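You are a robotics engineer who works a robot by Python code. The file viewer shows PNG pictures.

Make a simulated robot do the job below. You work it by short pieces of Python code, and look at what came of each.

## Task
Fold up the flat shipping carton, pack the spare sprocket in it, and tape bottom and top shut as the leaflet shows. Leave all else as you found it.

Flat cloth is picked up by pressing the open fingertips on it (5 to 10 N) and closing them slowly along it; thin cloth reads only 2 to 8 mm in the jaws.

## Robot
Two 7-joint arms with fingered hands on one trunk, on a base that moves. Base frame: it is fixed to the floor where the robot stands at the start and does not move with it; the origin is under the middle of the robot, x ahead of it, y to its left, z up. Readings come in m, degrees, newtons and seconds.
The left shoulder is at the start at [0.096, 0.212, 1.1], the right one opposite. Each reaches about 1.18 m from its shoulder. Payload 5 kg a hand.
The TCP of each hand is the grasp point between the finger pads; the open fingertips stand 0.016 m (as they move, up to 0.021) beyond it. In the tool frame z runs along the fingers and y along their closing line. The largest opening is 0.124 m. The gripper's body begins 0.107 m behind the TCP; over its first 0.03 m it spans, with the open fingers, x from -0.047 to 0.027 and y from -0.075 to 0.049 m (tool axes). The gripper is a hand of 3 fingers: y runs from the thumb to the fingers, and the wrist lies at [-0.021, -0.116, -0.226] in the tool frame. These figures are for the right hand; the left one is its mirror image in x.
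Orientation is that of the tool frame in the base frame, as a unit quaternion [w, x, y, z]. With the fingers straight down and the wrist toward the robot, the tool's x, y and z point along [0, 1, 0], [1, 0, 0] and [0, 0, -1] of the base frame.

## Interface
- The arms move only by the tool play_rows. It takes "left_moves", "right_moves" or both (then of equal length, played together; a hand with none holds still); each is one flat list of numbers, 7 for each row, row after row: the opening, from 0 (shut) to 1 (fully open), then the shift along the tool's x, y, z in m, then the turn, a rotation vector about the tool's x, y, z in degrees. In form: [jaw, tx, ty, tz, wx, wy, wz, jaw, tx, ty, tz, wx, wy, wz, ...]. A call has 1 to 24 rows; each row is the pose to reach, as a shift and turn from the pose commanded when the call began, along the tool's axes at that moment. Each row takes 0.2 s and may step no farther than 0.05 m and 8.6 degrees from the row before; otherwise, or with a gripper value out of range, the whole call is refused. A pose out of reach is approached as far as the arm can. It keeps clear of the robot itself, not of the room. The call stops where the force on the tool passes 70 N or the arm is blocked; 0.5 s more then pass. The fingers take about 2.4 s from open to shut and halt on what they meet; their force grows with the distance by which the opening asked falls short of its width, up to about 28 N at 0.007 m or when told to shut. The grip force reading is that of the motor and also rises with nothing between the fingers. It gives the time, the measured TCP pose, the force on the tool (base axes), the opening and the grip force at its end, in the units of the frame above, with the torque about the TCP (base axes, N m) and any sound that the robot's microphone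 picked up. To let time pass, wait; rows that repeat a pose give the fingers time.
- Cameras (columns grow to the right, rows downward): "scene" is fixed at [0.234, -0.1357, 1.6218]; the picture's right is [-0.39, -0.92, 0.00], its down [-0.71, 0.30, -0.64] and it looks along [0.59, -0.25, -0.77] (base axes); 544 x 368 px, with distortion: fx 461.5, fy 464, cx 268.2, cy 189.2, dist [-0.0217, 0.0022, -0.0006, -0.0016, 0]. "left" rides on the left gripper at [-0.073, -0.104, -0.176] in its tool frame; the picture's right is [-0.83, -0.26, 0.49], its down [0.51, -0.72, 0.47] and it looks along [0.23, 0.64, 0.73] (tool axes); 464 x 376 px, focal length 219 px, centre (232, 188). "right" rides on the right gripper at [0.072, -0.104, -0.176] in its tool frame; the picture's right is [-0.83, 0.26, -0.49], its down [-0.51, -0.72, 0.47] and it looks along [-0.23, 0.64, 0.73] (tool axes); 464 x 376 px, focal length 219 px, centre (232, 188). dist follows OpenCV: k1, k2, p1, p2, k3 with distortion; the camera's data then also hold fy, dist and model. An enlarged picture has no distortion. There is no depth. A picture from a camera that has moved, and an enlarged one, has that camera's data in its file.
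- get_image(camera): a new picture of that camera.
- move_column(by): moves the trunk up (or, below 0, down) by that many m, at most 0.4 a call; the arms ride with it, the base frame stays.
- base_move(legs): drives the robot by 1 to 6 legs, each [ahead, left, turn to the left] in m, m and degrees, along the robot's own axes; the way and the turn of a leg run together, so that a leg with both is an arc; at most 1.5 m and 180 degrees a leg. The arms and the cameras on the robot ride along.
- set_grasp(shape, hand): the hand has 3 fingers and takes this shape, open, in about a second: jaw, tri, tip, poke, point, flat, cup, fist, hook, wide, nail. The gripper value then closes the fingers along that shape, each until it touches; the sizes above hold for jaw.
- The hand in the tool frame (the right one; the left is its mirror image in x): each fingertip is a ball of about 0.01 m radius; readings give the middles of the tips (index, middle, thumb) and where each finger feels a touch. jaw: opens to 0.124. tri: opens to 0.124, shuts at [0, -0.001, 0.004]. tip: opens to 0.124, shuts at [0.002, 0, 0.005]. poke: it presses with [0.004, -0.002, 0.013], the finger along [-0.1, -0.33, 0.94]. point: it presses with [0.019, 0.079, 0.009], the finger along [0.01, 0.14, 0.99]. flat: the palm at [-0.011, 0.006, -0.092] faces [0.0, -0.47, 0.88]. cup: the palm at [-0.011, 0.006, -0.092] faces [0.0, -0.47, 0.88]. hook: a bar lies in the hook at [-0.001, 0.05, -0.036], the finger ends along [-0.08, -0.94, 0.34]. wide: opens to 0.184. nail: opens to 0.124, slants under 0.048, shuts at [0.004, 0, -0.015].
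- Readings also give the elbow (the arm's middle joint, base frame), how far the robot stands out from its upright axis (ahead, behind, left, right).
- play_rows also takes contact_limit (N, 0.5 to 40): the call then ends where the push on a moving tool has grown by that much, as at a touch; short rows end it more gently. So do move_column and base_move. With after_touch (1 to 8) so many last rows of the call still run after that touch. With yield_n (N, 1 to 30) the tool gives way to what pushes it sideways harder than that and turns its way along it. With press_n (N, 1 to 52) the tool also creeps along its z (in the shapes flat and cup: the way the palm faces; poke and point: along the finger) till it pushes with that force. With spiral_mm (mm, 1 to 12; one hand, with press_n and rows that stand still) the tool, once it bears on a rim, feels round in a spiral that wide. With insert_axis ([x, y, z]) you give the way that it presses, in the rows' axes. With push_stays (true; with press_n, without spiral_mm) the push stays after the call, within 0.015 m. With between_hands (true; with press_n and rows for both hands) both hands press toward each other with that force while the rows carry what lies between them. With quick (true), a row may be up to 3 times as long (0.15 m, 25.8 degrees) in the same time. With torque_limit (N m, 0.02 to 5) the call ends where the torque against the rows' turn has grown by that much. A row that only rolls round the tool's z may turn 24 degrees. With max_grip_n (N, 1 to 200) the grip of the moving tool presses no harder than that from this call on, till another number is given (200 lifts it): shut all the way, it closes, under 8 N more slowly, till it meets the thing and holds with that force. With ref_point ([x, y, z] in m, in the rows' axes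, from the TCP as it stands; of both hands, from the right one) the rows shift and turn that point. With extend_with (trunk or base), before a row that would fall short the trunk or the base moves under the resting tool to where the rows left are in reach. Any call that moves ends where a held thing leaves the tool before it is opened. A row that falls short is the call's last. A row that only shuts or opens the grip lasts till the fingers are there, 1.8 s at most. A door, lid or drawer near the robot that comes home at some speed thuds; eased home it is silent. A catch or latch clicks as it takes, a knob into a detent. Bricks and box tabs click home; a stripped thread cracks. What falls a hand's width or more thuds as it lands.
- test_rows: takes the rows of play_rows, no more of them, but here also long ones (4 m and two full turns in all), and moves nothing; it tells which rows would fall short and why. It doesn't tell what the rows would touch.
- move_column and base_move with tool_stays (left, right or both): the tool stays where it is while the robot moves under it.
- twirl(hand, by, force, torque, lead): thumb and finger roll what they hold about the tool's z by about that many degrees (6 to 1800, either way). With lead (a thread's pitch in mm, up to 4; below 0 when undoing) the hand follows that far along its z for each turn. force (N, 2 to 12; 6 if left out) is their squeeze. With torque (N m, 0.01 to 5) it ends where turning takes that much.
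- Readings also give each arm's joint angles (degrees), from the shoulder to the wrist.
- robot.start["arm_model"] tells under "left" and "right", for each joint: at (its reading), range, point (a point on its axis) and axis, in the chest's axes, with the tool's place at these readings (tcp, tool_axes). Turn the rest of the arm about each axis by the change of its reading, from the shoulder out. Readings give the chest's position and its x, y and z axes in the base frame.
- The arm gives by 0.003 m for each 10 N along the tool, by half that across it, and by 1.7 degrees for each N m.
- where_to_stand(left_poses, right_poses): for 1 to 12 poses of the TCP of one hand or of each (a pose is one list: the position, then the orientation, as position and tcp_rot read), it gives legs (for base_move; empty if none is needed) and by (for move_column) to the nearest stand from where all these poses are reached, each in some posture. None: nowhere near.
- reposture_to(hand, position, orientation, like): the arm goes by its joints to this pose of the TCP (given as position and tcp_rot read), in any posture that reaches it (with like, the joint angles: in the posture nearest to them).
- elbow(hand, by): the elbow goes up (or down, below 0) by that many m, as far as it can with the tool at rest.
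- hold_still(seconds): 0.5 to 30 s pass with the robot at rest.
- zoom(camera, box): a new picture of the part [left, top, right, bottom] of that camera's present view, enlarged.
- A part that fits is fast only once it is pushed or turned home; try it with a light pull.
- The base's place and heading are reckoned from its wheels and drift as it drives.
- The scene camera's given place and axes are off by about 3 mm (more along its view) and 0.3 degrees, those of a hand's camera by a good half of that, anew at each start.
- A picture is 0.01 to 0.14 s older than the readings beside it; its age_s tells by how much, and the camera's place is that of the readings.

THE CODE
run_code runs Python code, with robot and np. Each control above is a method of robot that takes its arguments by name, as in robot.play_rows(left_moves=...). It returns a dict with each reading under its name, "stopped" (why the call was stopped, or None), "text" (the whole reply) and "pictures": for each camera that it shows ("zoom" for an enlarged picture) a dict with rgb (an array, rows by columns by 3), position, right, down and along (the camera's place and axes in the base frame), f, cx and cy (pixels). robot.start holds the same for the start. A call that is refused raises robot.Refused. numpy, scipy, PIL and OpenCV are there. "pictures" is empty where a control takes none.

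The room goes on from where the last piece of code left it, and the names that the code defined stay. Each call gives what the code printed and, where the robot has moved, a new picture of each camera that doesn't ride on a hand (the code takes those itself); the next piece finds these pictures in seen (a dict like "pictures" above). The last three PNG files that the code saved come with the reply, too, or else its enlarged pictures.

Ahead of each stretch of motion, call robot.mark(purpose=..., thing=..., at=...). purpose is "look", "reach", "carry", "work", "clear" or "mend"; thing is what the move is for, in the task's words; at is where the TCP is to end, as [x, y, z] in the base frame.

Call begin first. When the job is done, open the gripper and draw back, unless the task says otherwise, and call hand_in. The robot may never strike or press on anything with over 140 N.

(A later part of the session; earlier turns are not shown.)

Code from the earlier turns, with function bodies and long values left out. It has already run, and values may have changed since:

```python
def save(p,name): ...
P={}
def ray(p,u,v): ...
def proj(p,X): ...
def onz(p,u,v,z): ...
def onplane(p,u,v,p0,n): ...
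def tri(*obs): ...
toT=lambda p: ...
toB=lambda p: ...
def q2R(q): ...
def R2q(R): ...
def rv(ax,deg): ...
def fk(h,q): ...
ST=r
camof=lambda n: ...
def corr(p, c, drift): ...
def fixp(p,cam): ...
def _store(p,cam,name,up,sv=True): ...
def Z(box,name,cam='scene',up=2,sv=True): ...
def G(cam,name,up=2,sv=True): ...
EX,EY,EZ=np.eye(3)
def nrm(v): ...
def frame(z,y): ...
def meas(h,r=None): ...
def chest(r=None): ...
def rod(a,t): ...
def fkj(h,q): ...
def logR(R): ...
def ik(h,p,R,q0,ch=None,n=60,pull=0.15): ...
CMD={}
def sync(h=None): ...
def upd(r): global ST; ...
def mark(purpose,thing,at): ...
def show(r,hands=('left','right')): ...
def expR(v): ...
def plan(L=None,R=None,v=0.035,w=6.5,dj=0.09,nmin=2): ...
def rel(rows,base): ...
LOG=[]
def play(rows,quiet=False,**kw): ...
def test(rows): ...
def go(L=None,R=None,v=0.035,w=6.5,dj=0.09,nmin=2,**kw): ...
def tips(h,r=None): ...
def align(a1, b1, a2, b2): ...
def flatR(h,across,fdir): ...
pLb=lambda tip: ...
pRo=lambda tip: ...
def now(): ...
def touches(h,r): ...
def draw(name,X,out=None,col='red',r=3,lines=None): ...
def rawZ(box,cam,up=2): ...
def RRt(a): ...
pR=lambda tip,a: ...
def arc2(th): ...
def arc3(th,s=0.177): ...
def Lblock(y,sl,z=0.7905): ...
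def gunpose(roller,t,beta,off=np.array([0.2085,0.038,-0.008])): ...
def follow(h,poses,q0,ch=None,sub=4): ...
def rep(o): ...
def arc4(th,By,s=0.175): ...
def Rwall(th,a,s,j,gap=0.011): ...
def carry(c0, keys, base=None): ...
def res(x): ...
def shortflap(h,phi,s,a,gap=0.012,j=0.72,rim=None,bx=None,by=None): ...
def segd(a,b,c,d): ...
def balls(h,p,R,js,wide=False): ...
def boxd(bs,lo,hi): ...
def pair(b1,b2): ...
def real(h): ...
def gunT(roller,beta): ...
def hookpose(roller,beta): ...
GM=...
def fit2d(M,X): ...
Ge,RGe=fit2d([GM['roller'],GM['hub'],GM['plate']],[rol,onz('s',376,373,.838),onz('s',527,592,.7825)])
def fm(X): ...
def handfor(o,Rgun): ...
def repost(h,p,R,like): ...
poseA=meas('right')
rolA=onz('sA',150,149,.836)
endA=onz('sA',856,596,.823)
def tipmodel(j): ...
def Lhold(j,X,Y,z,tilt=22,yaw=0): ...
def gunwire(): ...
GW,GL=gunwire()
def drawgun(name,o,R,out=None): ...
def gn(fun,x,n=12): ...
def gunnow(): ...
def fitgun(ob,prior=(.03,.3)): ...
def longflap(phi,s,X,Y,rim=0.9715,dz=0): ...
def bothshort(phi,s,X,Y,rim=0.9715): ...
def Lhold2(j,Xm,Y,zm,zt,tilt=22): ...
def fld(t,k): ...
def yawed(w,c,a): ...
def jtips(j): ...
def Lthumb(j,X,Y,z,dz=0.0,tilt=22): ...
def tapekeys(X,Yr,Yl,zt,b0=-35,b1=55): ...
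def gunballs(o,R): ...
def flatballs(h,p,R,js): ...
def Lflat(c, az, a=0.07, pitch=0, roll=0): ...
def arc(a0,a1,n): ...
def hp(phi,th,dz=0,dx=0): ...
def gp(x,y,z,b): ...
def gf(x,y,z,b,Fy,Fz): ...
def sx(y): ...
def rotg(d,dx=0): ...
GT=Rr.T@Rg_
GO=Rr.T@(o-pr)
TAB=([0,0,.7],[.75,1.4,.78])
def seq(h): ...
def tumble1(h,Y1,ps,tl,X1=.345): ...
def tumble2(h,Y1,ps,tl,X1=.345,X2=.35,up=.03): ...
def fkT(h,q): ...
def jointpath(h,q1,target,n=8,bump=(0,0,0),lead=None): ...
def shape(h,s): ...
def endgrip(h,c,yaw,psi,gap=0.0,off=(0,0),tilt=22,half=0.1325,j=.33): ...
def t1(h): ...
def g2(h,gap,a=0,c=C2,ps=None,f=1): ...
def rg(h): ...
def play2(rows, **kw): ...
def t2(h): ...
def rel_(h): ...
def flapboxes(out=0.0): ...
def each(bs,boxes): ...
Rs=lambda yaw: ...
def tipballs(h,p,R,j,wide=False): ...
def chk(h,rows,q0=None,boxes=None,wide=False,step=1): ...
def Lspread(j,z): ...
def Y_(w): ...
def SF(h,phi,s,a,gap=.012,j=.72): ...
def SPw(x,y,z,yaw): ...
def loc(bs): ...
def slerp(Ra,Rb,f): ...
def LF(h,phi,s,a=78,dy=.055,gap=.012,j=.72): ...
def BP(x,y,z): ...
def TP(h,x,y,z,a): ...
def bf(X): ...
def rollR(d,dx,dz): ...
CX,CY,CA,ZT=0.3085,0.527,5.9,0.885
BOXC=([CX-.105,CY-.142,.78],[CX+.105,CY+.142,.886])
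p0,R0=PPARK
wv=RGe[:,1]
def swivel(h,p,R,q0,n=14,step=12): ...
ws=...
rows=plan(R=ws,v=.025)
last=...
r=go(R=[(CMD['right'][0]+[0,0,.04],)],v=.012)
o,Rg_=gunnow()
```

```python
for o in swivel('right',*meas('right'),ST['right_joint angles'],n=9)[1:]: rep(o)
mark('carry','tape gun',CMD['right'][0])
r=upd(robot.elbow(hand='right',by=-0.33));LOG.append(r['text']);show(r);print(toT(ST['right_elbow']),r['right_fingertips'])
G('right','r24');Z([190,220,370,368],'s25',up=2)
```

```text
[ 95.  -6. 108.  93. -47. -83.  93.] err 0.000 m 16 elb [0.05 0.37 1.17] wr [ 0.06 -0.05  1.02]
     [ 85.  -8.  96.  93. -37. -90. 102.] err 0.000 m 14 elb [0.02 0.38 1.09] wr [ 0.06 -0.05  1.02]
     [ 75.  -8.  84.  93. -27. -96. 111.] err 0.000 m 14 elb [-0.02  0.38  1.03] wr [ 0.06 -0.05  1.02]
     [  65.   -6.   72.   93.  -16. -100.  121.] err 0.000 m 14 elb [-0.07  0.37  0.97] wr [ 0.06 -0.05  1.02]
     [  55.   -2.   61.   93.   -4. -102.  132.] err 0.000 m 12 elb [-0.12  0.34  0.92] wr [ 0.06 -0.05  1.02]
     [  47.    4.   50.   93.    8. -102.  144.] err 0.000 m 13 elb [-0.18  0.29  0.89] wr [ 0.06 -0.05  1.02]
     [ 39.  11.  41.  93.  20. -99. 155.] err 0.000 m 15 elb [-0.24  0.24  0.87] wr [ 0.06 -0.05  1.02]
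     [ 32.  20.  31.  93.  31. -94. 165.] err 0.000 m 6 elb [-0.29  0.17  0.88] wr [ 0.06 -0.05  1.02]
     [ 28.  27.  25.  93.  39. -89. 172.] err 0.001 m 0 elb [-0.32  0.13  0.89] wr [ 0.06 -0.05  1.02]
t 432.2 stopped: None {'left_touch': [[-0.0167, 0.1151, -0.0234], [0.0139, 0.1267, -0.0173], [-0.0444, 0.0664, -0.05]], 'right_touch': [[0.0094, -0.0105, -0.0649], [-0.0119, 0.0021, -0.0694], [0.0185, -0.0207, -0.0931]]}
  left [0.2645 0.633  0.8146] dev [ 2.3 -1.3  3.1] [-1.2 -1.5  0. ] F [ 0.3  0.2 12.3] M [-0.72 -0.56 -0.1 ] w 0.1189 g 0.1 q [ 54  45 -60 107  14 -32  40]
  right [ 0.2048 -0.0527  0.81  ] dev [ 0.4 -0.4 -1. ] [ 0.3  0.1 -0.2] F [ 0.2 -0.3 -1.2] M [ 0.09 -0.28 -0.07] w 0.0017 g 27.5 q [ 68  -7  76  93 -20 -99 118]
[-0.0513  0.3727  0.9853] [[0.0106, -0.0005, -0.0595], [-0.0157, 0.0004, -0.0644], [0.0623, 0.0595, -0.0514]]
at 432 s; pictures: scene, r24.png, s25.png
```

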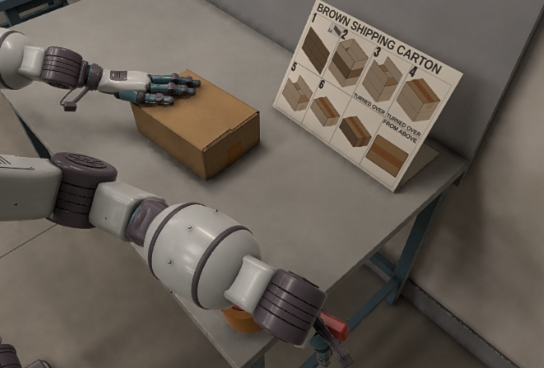

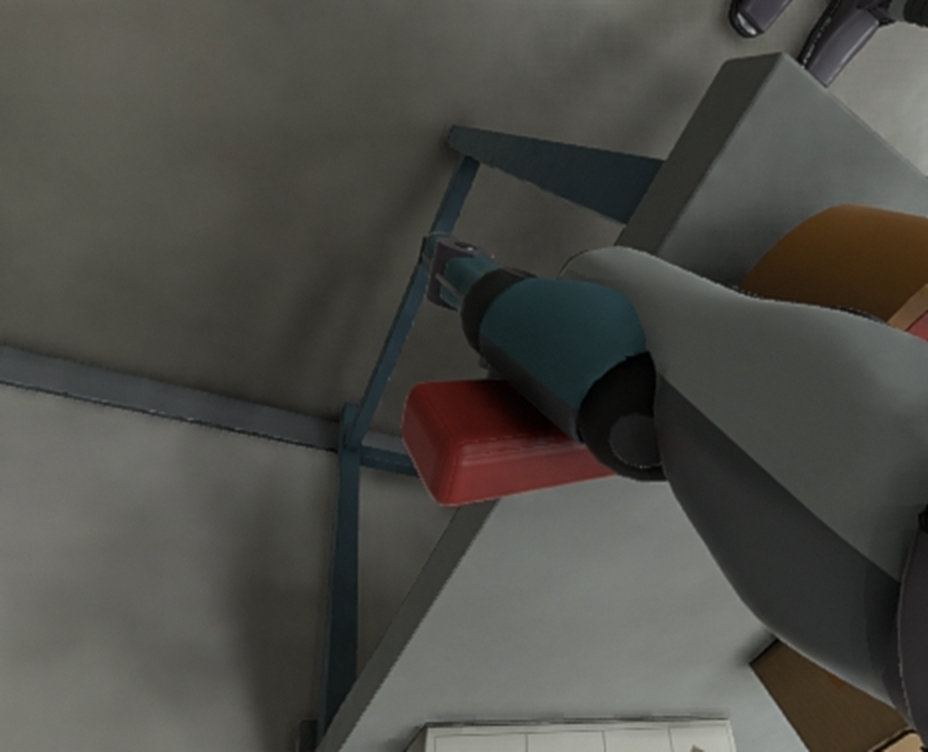

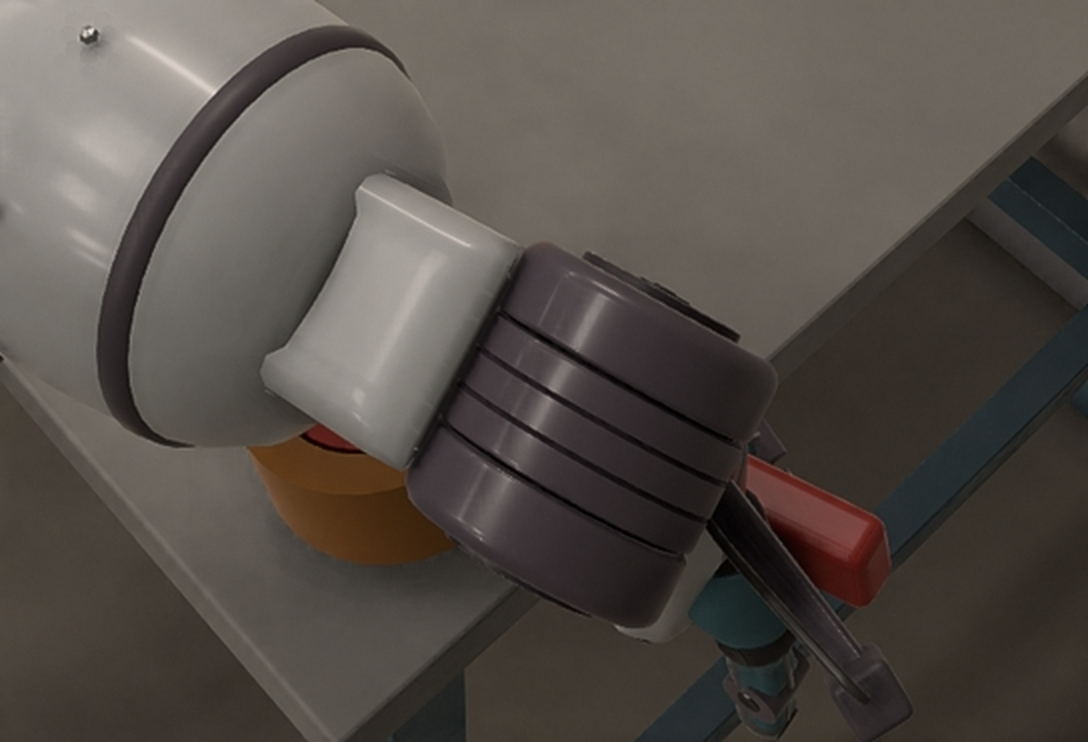

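```python
pr,Rr=CMD['right'];mark('mend','tape gun',pr-[0,0,.04])
r=go(R=[(pr-[0,0,.042],Rr,0.)],v=.012);print(r.get('right_touch'))
r=play({'right':[(CMD['right'][0],CMD['right'][1],1.0)]});print(r['right_fingertips'],r.get('right_touch'))
G('right','r25');Z([190,220,370,368],'s26',up=2)
```

```text
t 433.9 stopped: None {'left_touch': [[-0.0179, 0.1159, -0.0243], [0.0147, 0.1268, -0.0175], [-0.0316, 0.0311, -0.0778]], 'right_touch': [[0.0097, -0.0104, -0.0661], [-0.0112, -0.0012, -0.0705], [0.0189, -0.0194, -0.0926]], "right joints allow a turn about the tool's z of": [110.0, -360.0]}
  right [ 0.2068 -0.052   0.7684] dev [ 2.4  0.3 -0.6] [ 1.4  0.6 -0.1] F [-0.7  0.5  0.4] M [ 0.65 -0.01 -0.02] w 0.0016 g 27.7 q [ 59  -4  69  89 -10 -98 126]
[[0.0097, -0.0104, -0.0661], [-0.0112, -0.0012, -0.0705], [0.0189, -0.0194, -0.0926]]
t 435.2 stopped: None {'left_mean force': [-0.43, 0.89, 11.94], 'left_touch': [[-0.0164, 0.1155, -0.0237], [0.0145, 0.127, -0.0173], [-0.0444, 0.0667, -0.0497]], 'right_mean force': [-0.2, -0.33, -0.1], "right joints allow a turn about the tool's z of": [110.0, -360.0]}
  right [ 0.2068 -0.0524  0.768 ] dev [ 2.4 -0.1 -1. ] [-0.2 -0.  -0.1] F [-0.1  0.3 -0.1] M [-0.03 -0.02  0.01] w 0.0399 g 0.1 q [ 59  -4  68  89 -10 -97 125]
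[[0.0106, 0.0421, -0.0205], [-0.0147, 0.0463, -0.0123], [0.0615, 0.0593, -0.0513]] None
at 435 s; pictures: scene, r25.png, s26.png
```

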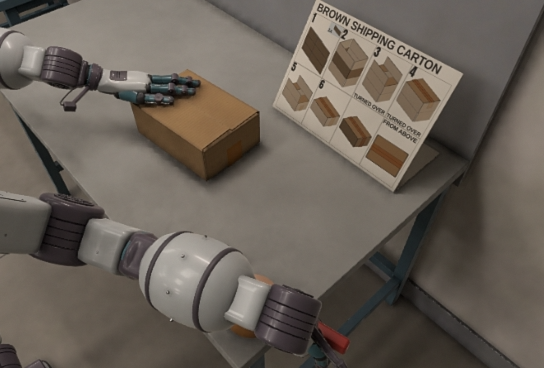

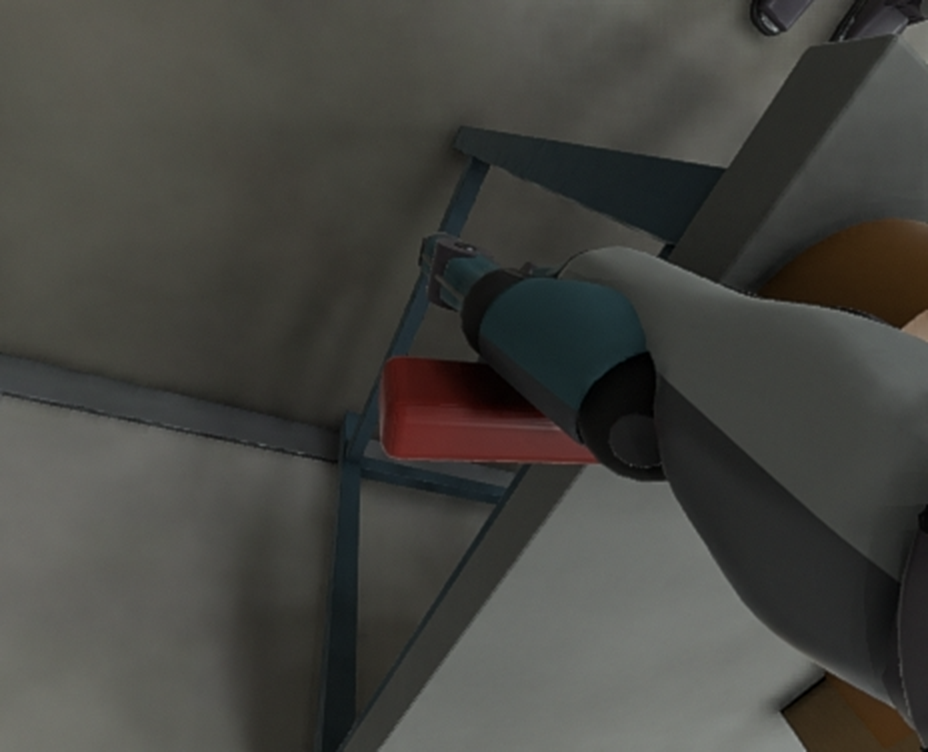

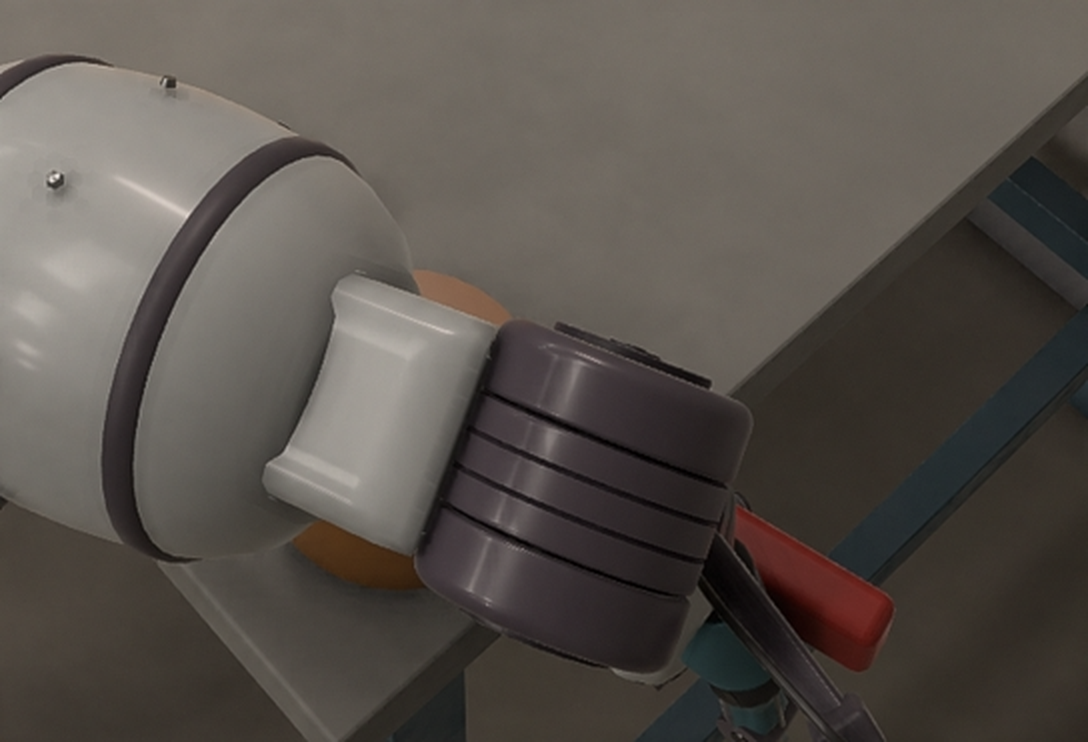

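```python
P['rA']['im'].save('a1.png');P['sA']['im'].save('a2.png')
e1=onz('s26',880,620,.823);e0=onz('s26',735,506,.823);e2=onz('s26',888,597,.823);print('end now',e1,'edge',e0,e2,np.degrees(np.arctan2(*(e0-e2)[[1,0]])))
print('r25',onz('r25',393,459,.823),onz('r25',595,463,.823))
print('first',endA,rolA,poseA[0],poseA[1].round(3),'design end',Ge+RGe@GM['end'],np.degrees(np.arctan2(RGe[1,0],RGe[0,0])))
for t in LOG:
    if 126<float(fld(t,'time'))<133: print(fld(t,'time'),toT(eval(fld(t,'right_position'))).round(4),fld(t,'right_wrist_force'),fld(t,'right_moment'),fld(t,'right_touch'))
```

```text
end now [ 0.1589 -0.1119  0.823 ] edge [ 0.1522 -0.0483  0.823 ] [ 0.1673 -0.1083  0.823 ] 104.1510555964115
r25 [ 0.1666 -0.1084  0.823 ] [ 0.1502 -0.0436  0.823 ]
first [ 0.1641 -0.1099  0.823 ] [0.0954 0.175  0.836 ] [ 0.1968 -0.0494  0.7856] [[-0.036 -0.469  0.882]
 [-0.999  0.016 -0.032]
 [ 0.001 -0.883 -0.47 ]] design end [ 0.1451 -0.1164  0.809 ] 101.04340599012741
126.9 [ 0.1851 -0.0462  0.7857] [0.0, -0.1, -0.3] [0.01, -0.02, 0.0] None
128.6 [ 0.1964 -0.0491  0.7856] [-0.2, 0.0, -0.8] [-0.01, 0.02, -0.01] [-, -, [0.0342, -0.0024, -0.0754]]
130.3 [ 0.1968 -0.0494  0.7856] [-0.1, 0.1, 0.8] [-0.11, 0.0, 0.0] [[0.0129, 0.0152, -0.0473], [-0.011, 0.0077, -0.0621], [0.0293, -0.0049, -0.0777]]
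132.2 [ 0.1963 -0.0496  0.8261] [0.5, 0.8, -4.1] [-0.67, 0.21, 0.0] [[0.0138, 0.0058, -0.0551], [-0.0117, 0.0021, -0.0687], [0.025, -0.0142, -0.0863]]
at 435 s; pictures: a1.png, a2.png
```

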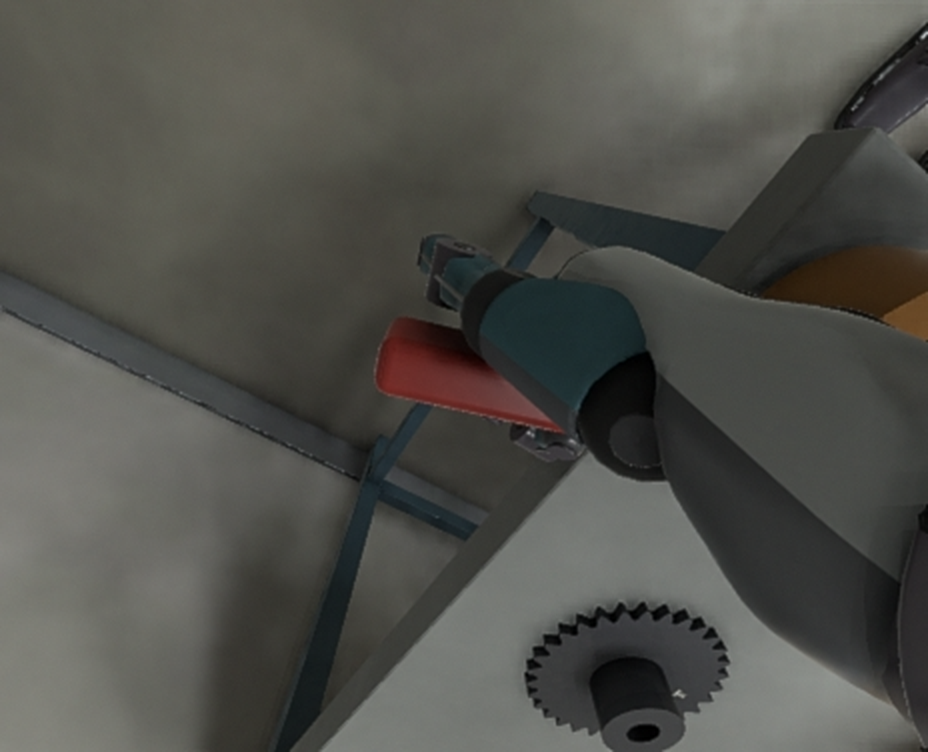

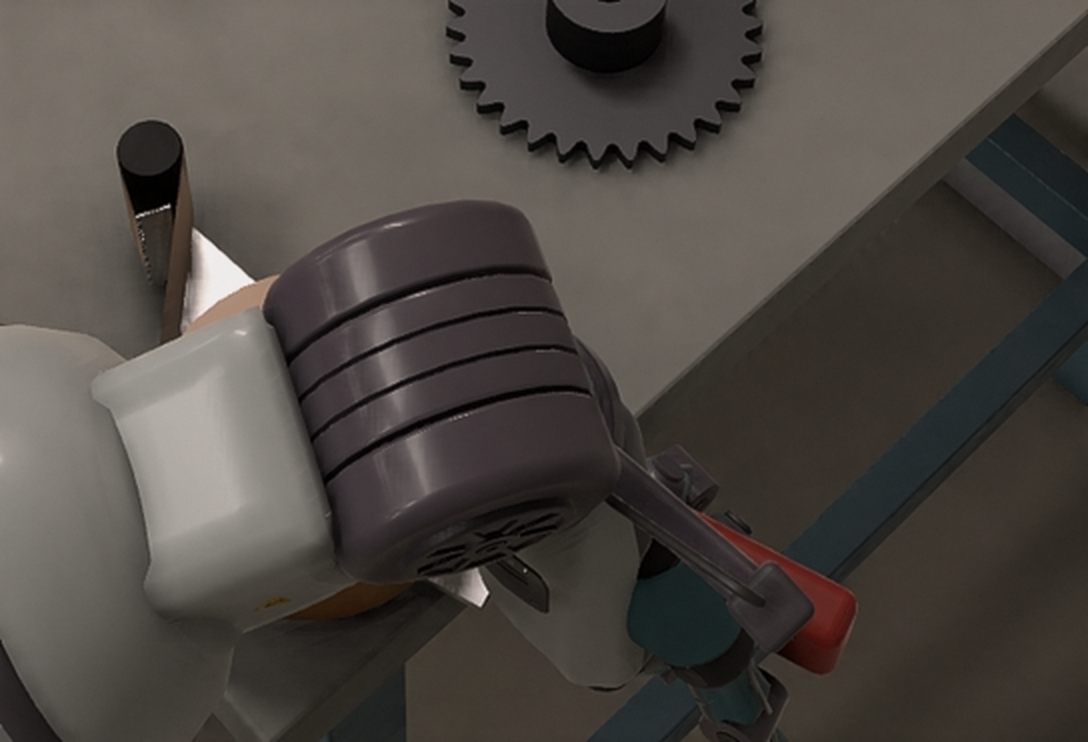

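```python
gpA=np.array([.134,-.048,.81]);Q=rv(EZ,-3);tg=(gpA+Q@(poseA[0]-gpA)+[.008,.001,0],Q@poseA[1]);print(tg[0])
w2=np.array([np.cos(np.radians(14)),np.sin(np.radians(14)),0]);pr,Rr=CMD['right']
mark('mend','tape gun',tg[0])
r=go(R=[(pr-.006*w2+[0,0,.005],slerp(Rr,tg[1],.3),1.),(tg[0]-.005*w2,tg[1],1.),(tg[0]+.001*w2,tg[1],1.)],v=.008,w=4);print(r.get('right_touch'))
G('right','r25');Z([190,220,370,368],'s26',up=2)
```

```text
[ 0.2047 -0.0517  0.7856]
t 436.9 stopped: None {'left_touch': [[-0.0155, 0.1144, -0.0239], [0.0154, 0.1271, -0.0171], [-0.0439, 0.0665, -0.0504]], 'right_touch': [None, None, [0.0307, -0.004, -0.0764]], "right joints allow a turn about the tool's z of": [90.0, -360.0]}
  right [ 0.2059 -0.0523  0.7851] dev [ 0.2 -0.9 -0.5] [-0.3 -0.1  0. ] F [ 0.4  0.3 -0.7] M [-0.01  0.   -0.03] w 0.0399 g 0.0 q [ 46  -1  51  94  -2 -92 132]
[None, None, [0.0307, -0.004, -0.0764]]
at 437 s; pictures: scene, r25.png, s26.png
```

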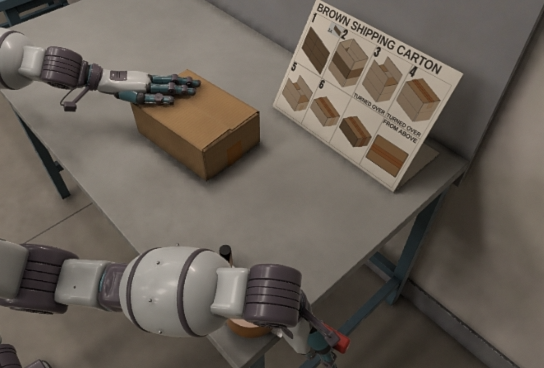

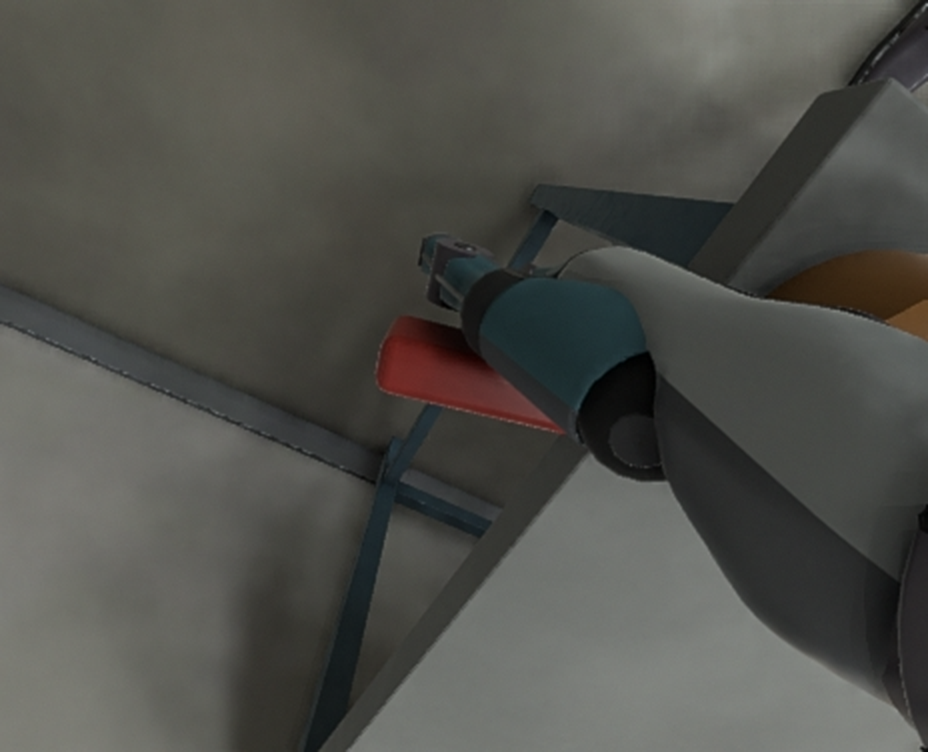

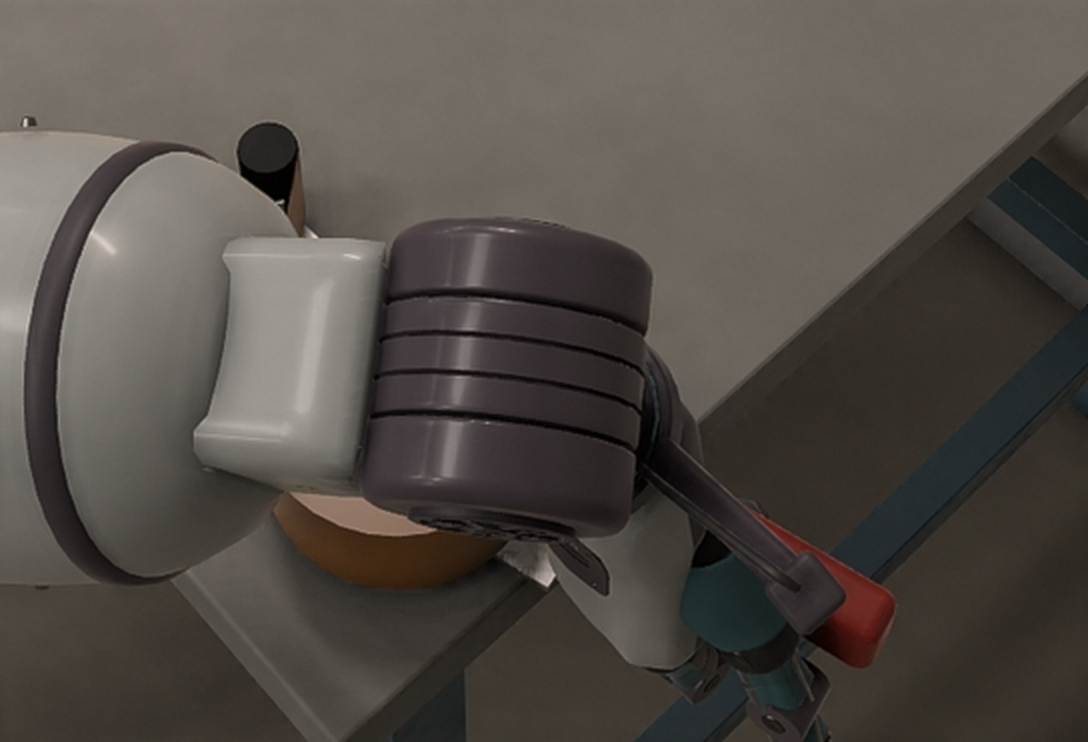

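```python
r=play({'right':[(CMD['right'][0],CMD['right'][1],0.0)]*2});print(r['right_fingertips'],r.get('right_touch'))
mark('carry','tape gun',CMD['right'][0]+[0,0,.05])
r=go(R=[(CMD['right'][0]+[0,0,.05],)],v=.014);print(r['right_fingertips'],r.get('right_touch'))
G('right','r24');Z([190,200,390,368],'s25',up=2);o,Rg_=gunnow();drawgun('s25',o,Rg_,'a1');drawgun('r24',o,Rg_,'a2');print(o)
```

```text
t 438.4 stopped: None {'left_mean force': [-0.71, 0.71, 11.85], 'left_touch': [[-0.0172, 0.1155, -0.0238], [0.0137, 0.1279, -0.0161], [-0.0382, 0.04, -0.0654]], 'right_mean force': [0.04, 0.06, 0.21], 'right_touch': [[0.0133, 0.0159, -0.0473], [-0.0124, 0.0092, -0.0612], [0.0302, -0.0042, -0.0768]], "right joints allow a turn about the tool's z of": [90.0, -360.0]}
  right [ 0.2058 -0.0517  0.7841] dev [ 0.1 -0.3 -1.5] [-0.2 -0.2  0.1] F [0.6 0.3 0.6] M [-0.02 -0.09 -0.03] w 0.0128 g 20.9 q [ 46  -1  51  94  -2 -92 132]
[[0.0113, 0.0139, -0.0391], [-0.0155, 0.0059, -0.0543], [0.0615, 0.0593, -0.0513]] [[0.0133, 0.0159, -0.0473], [-0.0124, 0.0092, -0.0612], [0.0302, -0.0042, -0.0768]]
t 440.4 stopped: None {'left_touch': [[-0.0168, 0.1157, -0.0235], [0.0146, 0.1283, -0.017], [-0.0323, 0.0333, -0.0752]], 'right_touch': [[0.0125, 0.0065, -0.055], [-0.0125, 0.0042, -0.0666], [0.0258, -0.0114, -0.0847]], "right joints allow a turn about the tool's z of": [60.0, -360.0]}
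  right [ 0.2074 -0.0534  0.8341] dev [ 1.8 -1.9 -1.5] [-0.1 -0.3 -0. ] F [-0.2 -0.2 -3.7] M [-0.4  -0.47  0.01] w 0.0059 g 27.8 q [ 48   0  50  98  -3 -98 133]
[[0.0094, 0.0033, -0.0496], [-0.0155, -0.0004, -0.061], [0.0627, 0.0587, -0.0511]] [[0.0125, 0.0065, -0.055], [-0.0125, 0.0042, -0.0666], [0.0258, -0.0114, -0.0847]]
[0.109  0.1756 0.8312]
at 440 s; pictures: scene, s25.png, a1.png, a2.png
```

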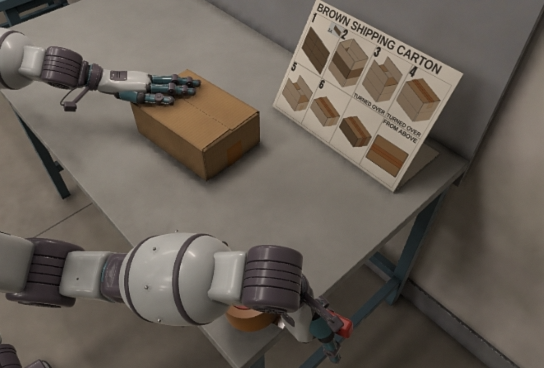

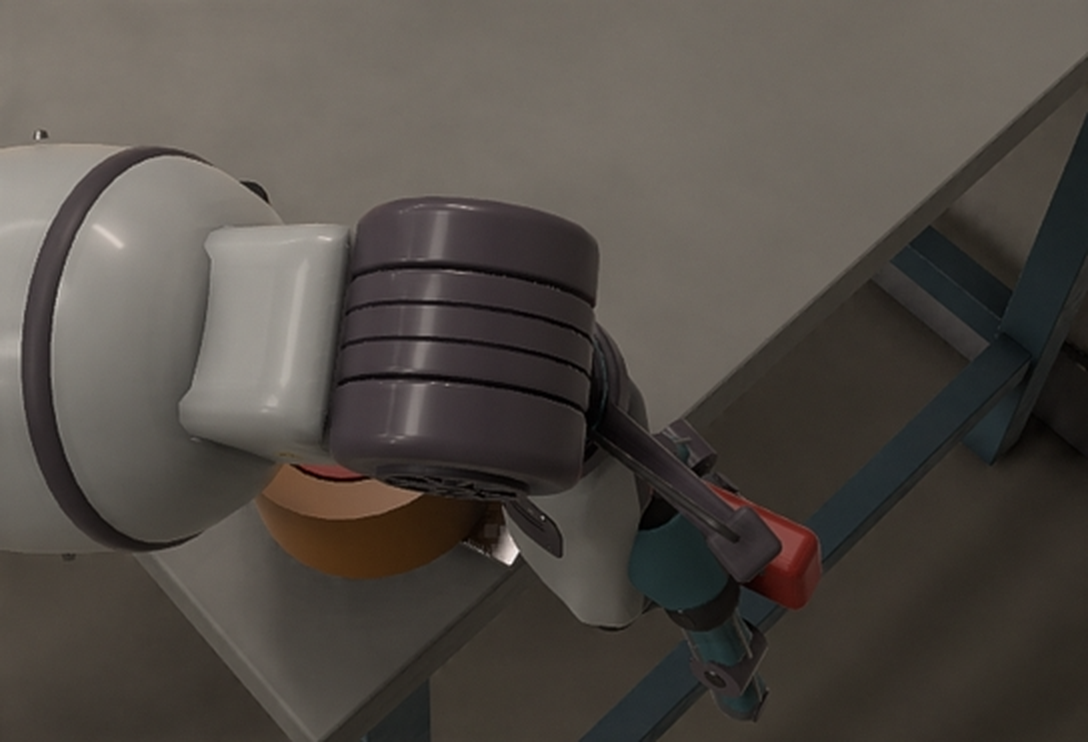

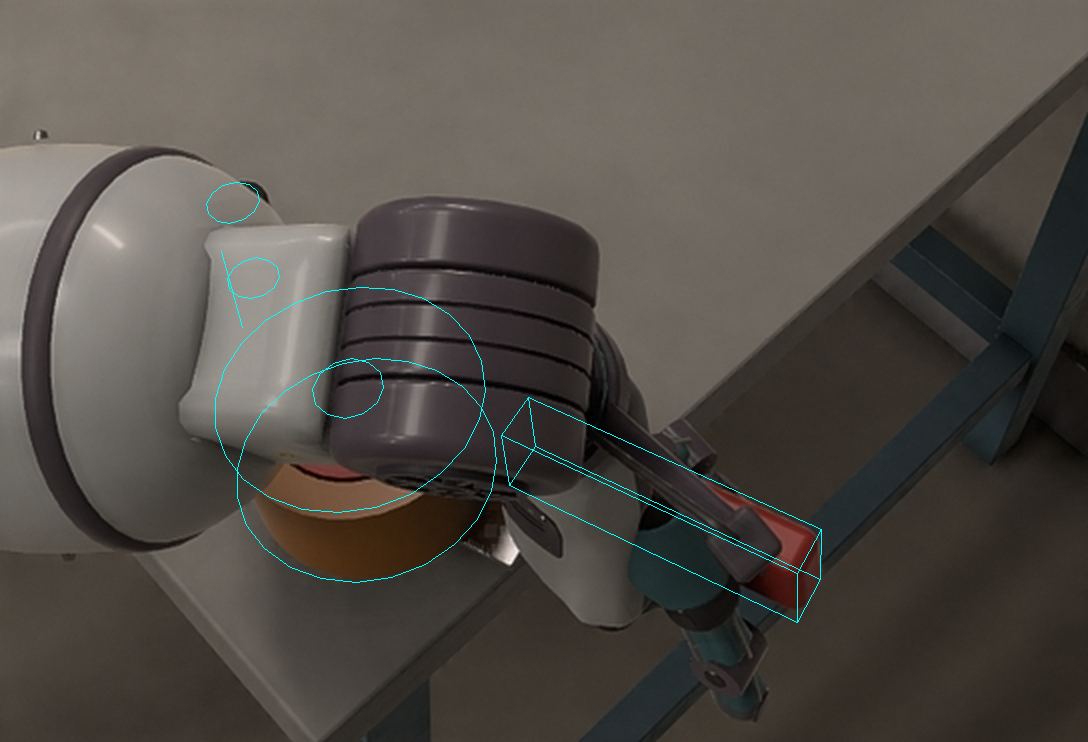

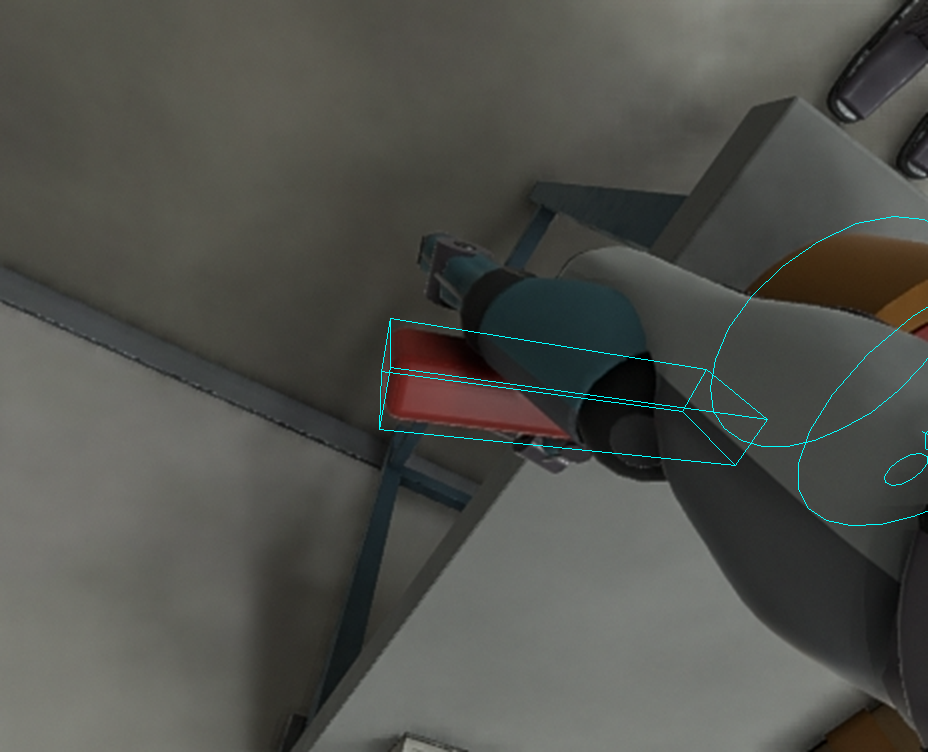

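```python
YAW=CA
o0,R0_=gunnow();Rw=rv(EZ,YAW)@gunT(0,-35);lg=logR(Rw@R0_.T);print(np.degrees(lg))
oe=BP(0,-.178,.838);print(oe)
ks=[([.125,.185,.862],.15),([.185,.225,.885],.48),([.265,.28,.872],.82),(oe+[-.012,-.025,.012],.97),(oe,1)]
ws=[(*handfor(o_,expR(lg*f)@R0_),0.) for o_,f in ks]
rowsH=plan(R=ws,v=.03,w=6);print(len(rowsH['right']))
o1,b1=chk('right',rowsH['right'],step=2,boxes=dict(box=BOXC,tab=TAB))
for p_,R_,_ in rowsH['right'][::2]:
    g=[(v,0) for v in GW@(R_@GT).T+p_+R_@GO];print([int(1000*boxd(g,*B)) for B in(BOXC,TAB)],end=' ')
r=test(rowsH)
```

```text
[-18.295  -85.0884  43.5379]
[0.3268 0.3499 0.838 ]
19
[ 0.209 -0.05   0.842] [ 51.  -3.  54.  99.  -6. -98. 128.] e0.000 m17 elb0.90 box 262 tab 36
[ 0.236 -0.036  0.886] [ 49.  -1.  50. 101.   4. -95. 128.] e0.000 m19 elb0.89 box 273 tab 60
[ 0.264 -0.014  0.931] [ 44.   3.  44. 103.  18. -89. 132.] e0.000 m25 elb0.87 box 291 tab 91
[0.292 0.017 0.973] [ 40.   6.  38. 104.  30. -80. 132.] e0.000 m29 elb0.87 box 300 tab 126
[0.314 0.05  1.007] [ 37.   9.  33. 104.  40. -70. 129.] e0.000 m31 elb0.86 box 301 tab 125
[0.33  0.084 1.036] [ 35.  11.  29. 102.  51. -60. 121.] e0.000 m34 elb0.86 box 300 tab 117
[0.342 0.12  1.06 ] [ 34.  14.  24.  99.  65. -49. 110.] e0.000 m37 elb0.86 box 286 tab 106
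[0.356 0.162 1.067] [ 34.  16.  18.  94.  83. -41.  91.] e0.000 m39 elb0.87 box 253 tab 85
[0.37  0.215 1.067] [ 37.  13.  15.  87. 100. -43.  67.] e0.000 m36 elb0.87 box 210 tab 59
[0.375 0.243 1.058] [ 38.  11.  14.  85. 103. -44.  60.] e0.000 m34 elb0.87 box 182 tab 49
[211, 29] [203, 49] [190, 63] [169, 74] [148, 76] [129, 78] [110, 80] [86, 70] [46, 56] [20, 46] test 19 rows: every row is in reach
right fingertips at the last pose, as now bent (base frame): [[0.837, -0.472, 1.028], [0.844, -0.455, 1.007], [0.815, -0.546, 1.03]]
at 440 s; pictures: scene
```

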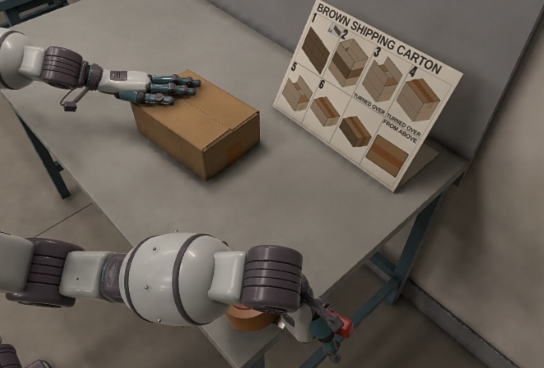

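```python
mark('carry','tape gun',ws[-1][0])
r=play(rowsH);show(r,['left']);print(r['right_fingertips'],r.get('right_touch'),toT(ST['right_elbow']))
G('left','l26');G('right','r26');Z([170,90,370,250],'s27',up=2);o,Rg_=gunnow();drawgun('s27',o,Rg_,'a1');drawgun('l26',o,Rg_,'a2');print(o)
```

```text
t 444.6 stopped: None {'left_touch': [[-0.0169, 0.1159, -0.0246], [0.0148, 0.1265, -0.0173], [-0.0446, 0.066, -0.0495]], 'right_touch': [[0.0131, -0.0016, -0.0598], [-0.0121, -0.001, -0.071], [0.0245, -0.013, -0.0874]], "right joints allow a turn about the tool's z of": [120.0, -130.0]}
  right [0.3761 0.2417 1.0578] dev [ 1.5 -1.2 -0.2] [ 0.5  0.1 -0.2] F [ 0.1 -0.1 -3.3] M [ 0.02 -0.12  0.05] w 0.0034 g 28.5 q [ 38  11  14  85 104 -44  60]
t 444.6 stopped: None {'left_touch': [[-0.0169, 0.1159, -0.0246], [0.0148, 0.1265, -0.0173], [-0.0446, 0.066, -0.0495]], 'right_touch': [[0.0131, -0.0016, -0.0598], [-0.0121, -0.001, -0.071], [0.0245, -0.013, -0.0874]], "right joints allow a turn about the tool's z of": [120.0, -130.0]}
  left [0.2645 0.633  0.8145] dev [ 2.3 -1.3  3. ] [-1.1 -1.5  0.1] F [-1.2  1.1 12.3] M [-0.73 -0.58 -0.05] w 0.0 g 0.0 q [ 54  45 -60 107  14 -32  40]
[[0.0101, -0.0024, -0.0533], [-0.0132, -0.0042, -0.0651], [0.0627, 0.0587, -0.0511]] [[0.0131, -0.0016, -0.0598], [-0.0121, -0.001, -0.071], [0.0245, -0.013, -0.0874]] [-0.2368  0.2531  0.8662]
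[0.3282 0.3507 0.8388]
at 445 s; pictures: scene, s27.png, a1.png, a2.png
```

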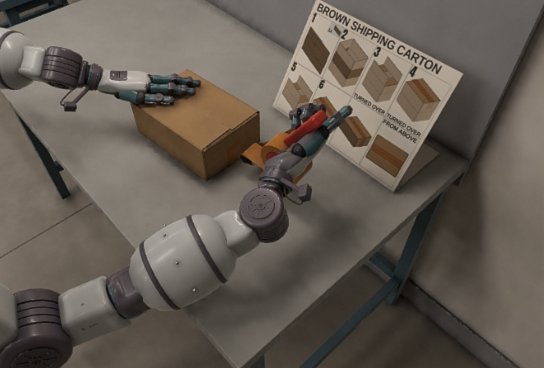

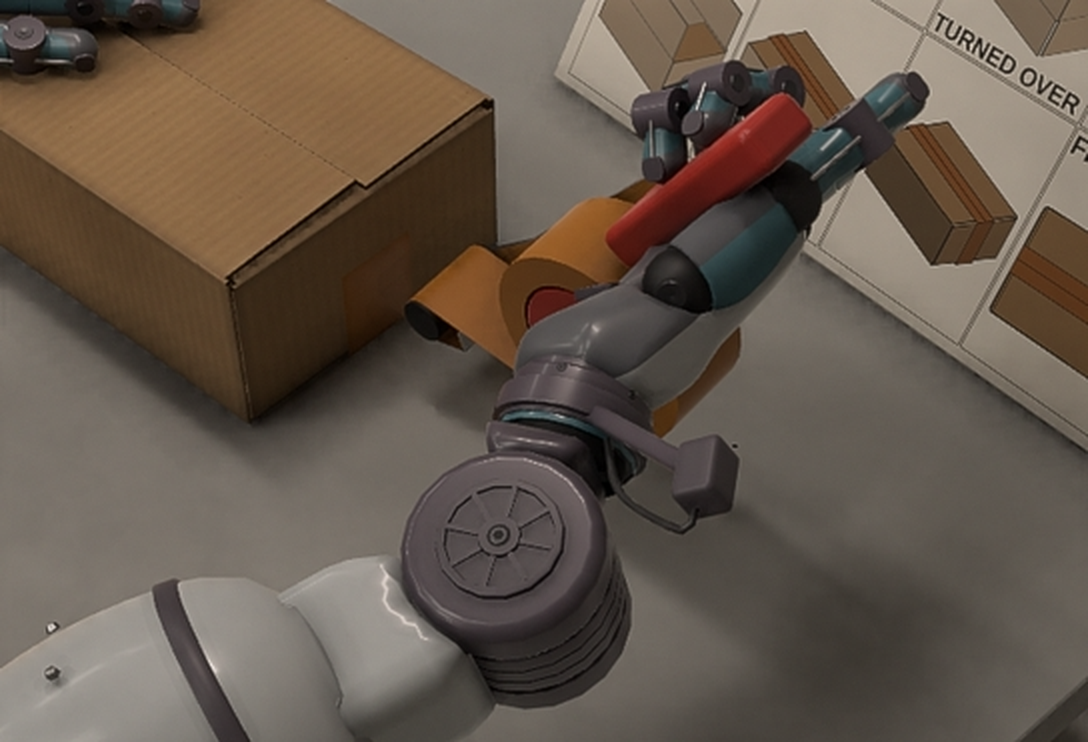

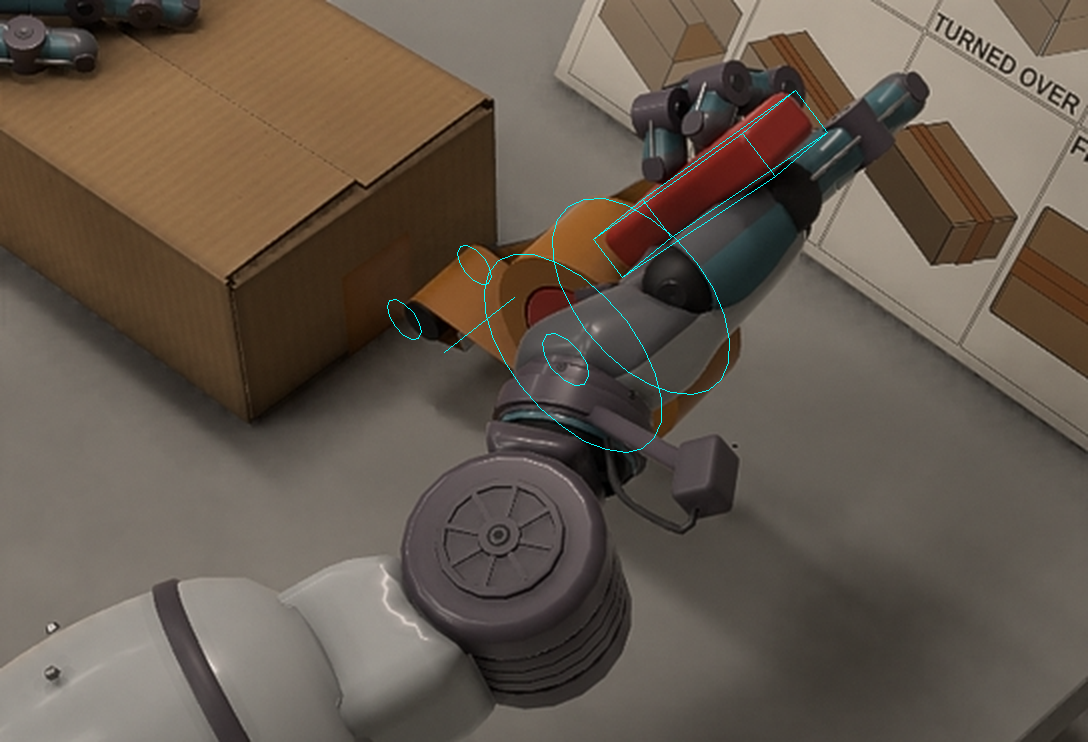

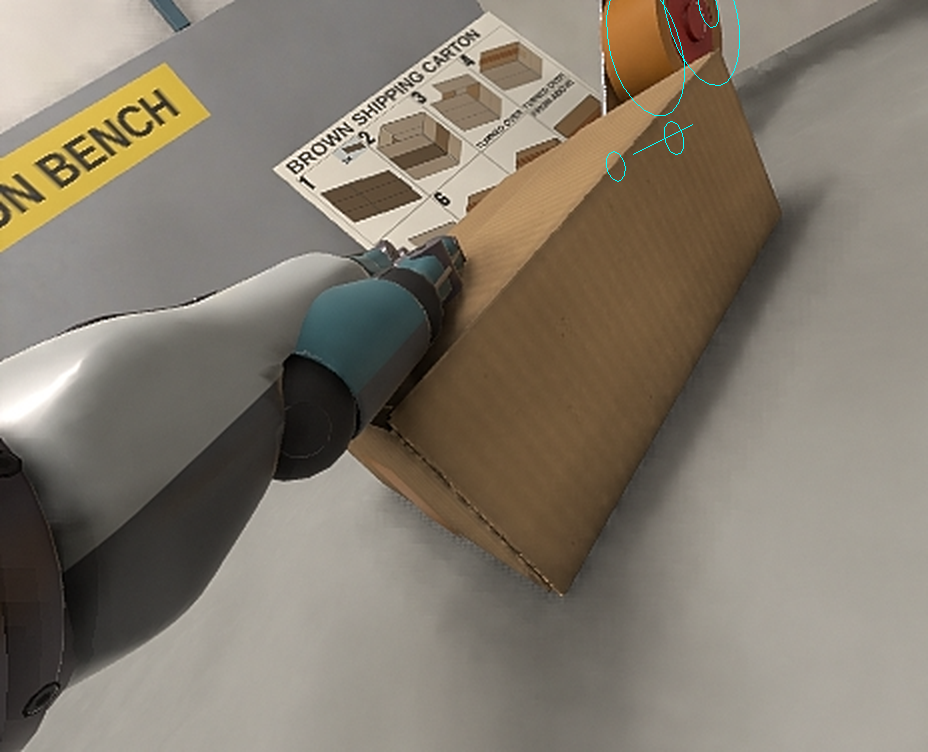

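```python
Z([215,105,325,185],'s28',up=2);Z([290,0,390,80],'l27','left');Z([170,140,330,270],'r27','right')
o,Rg_=gunnow();drawgun('s28',o,Rg_,'a1');drawgun('l27',o,Rg_,'a2');drawgun('r27',o,Rg_,'a3')
```

```text
at 445 s; pictures: a1.png, a2.png, a3.png
```

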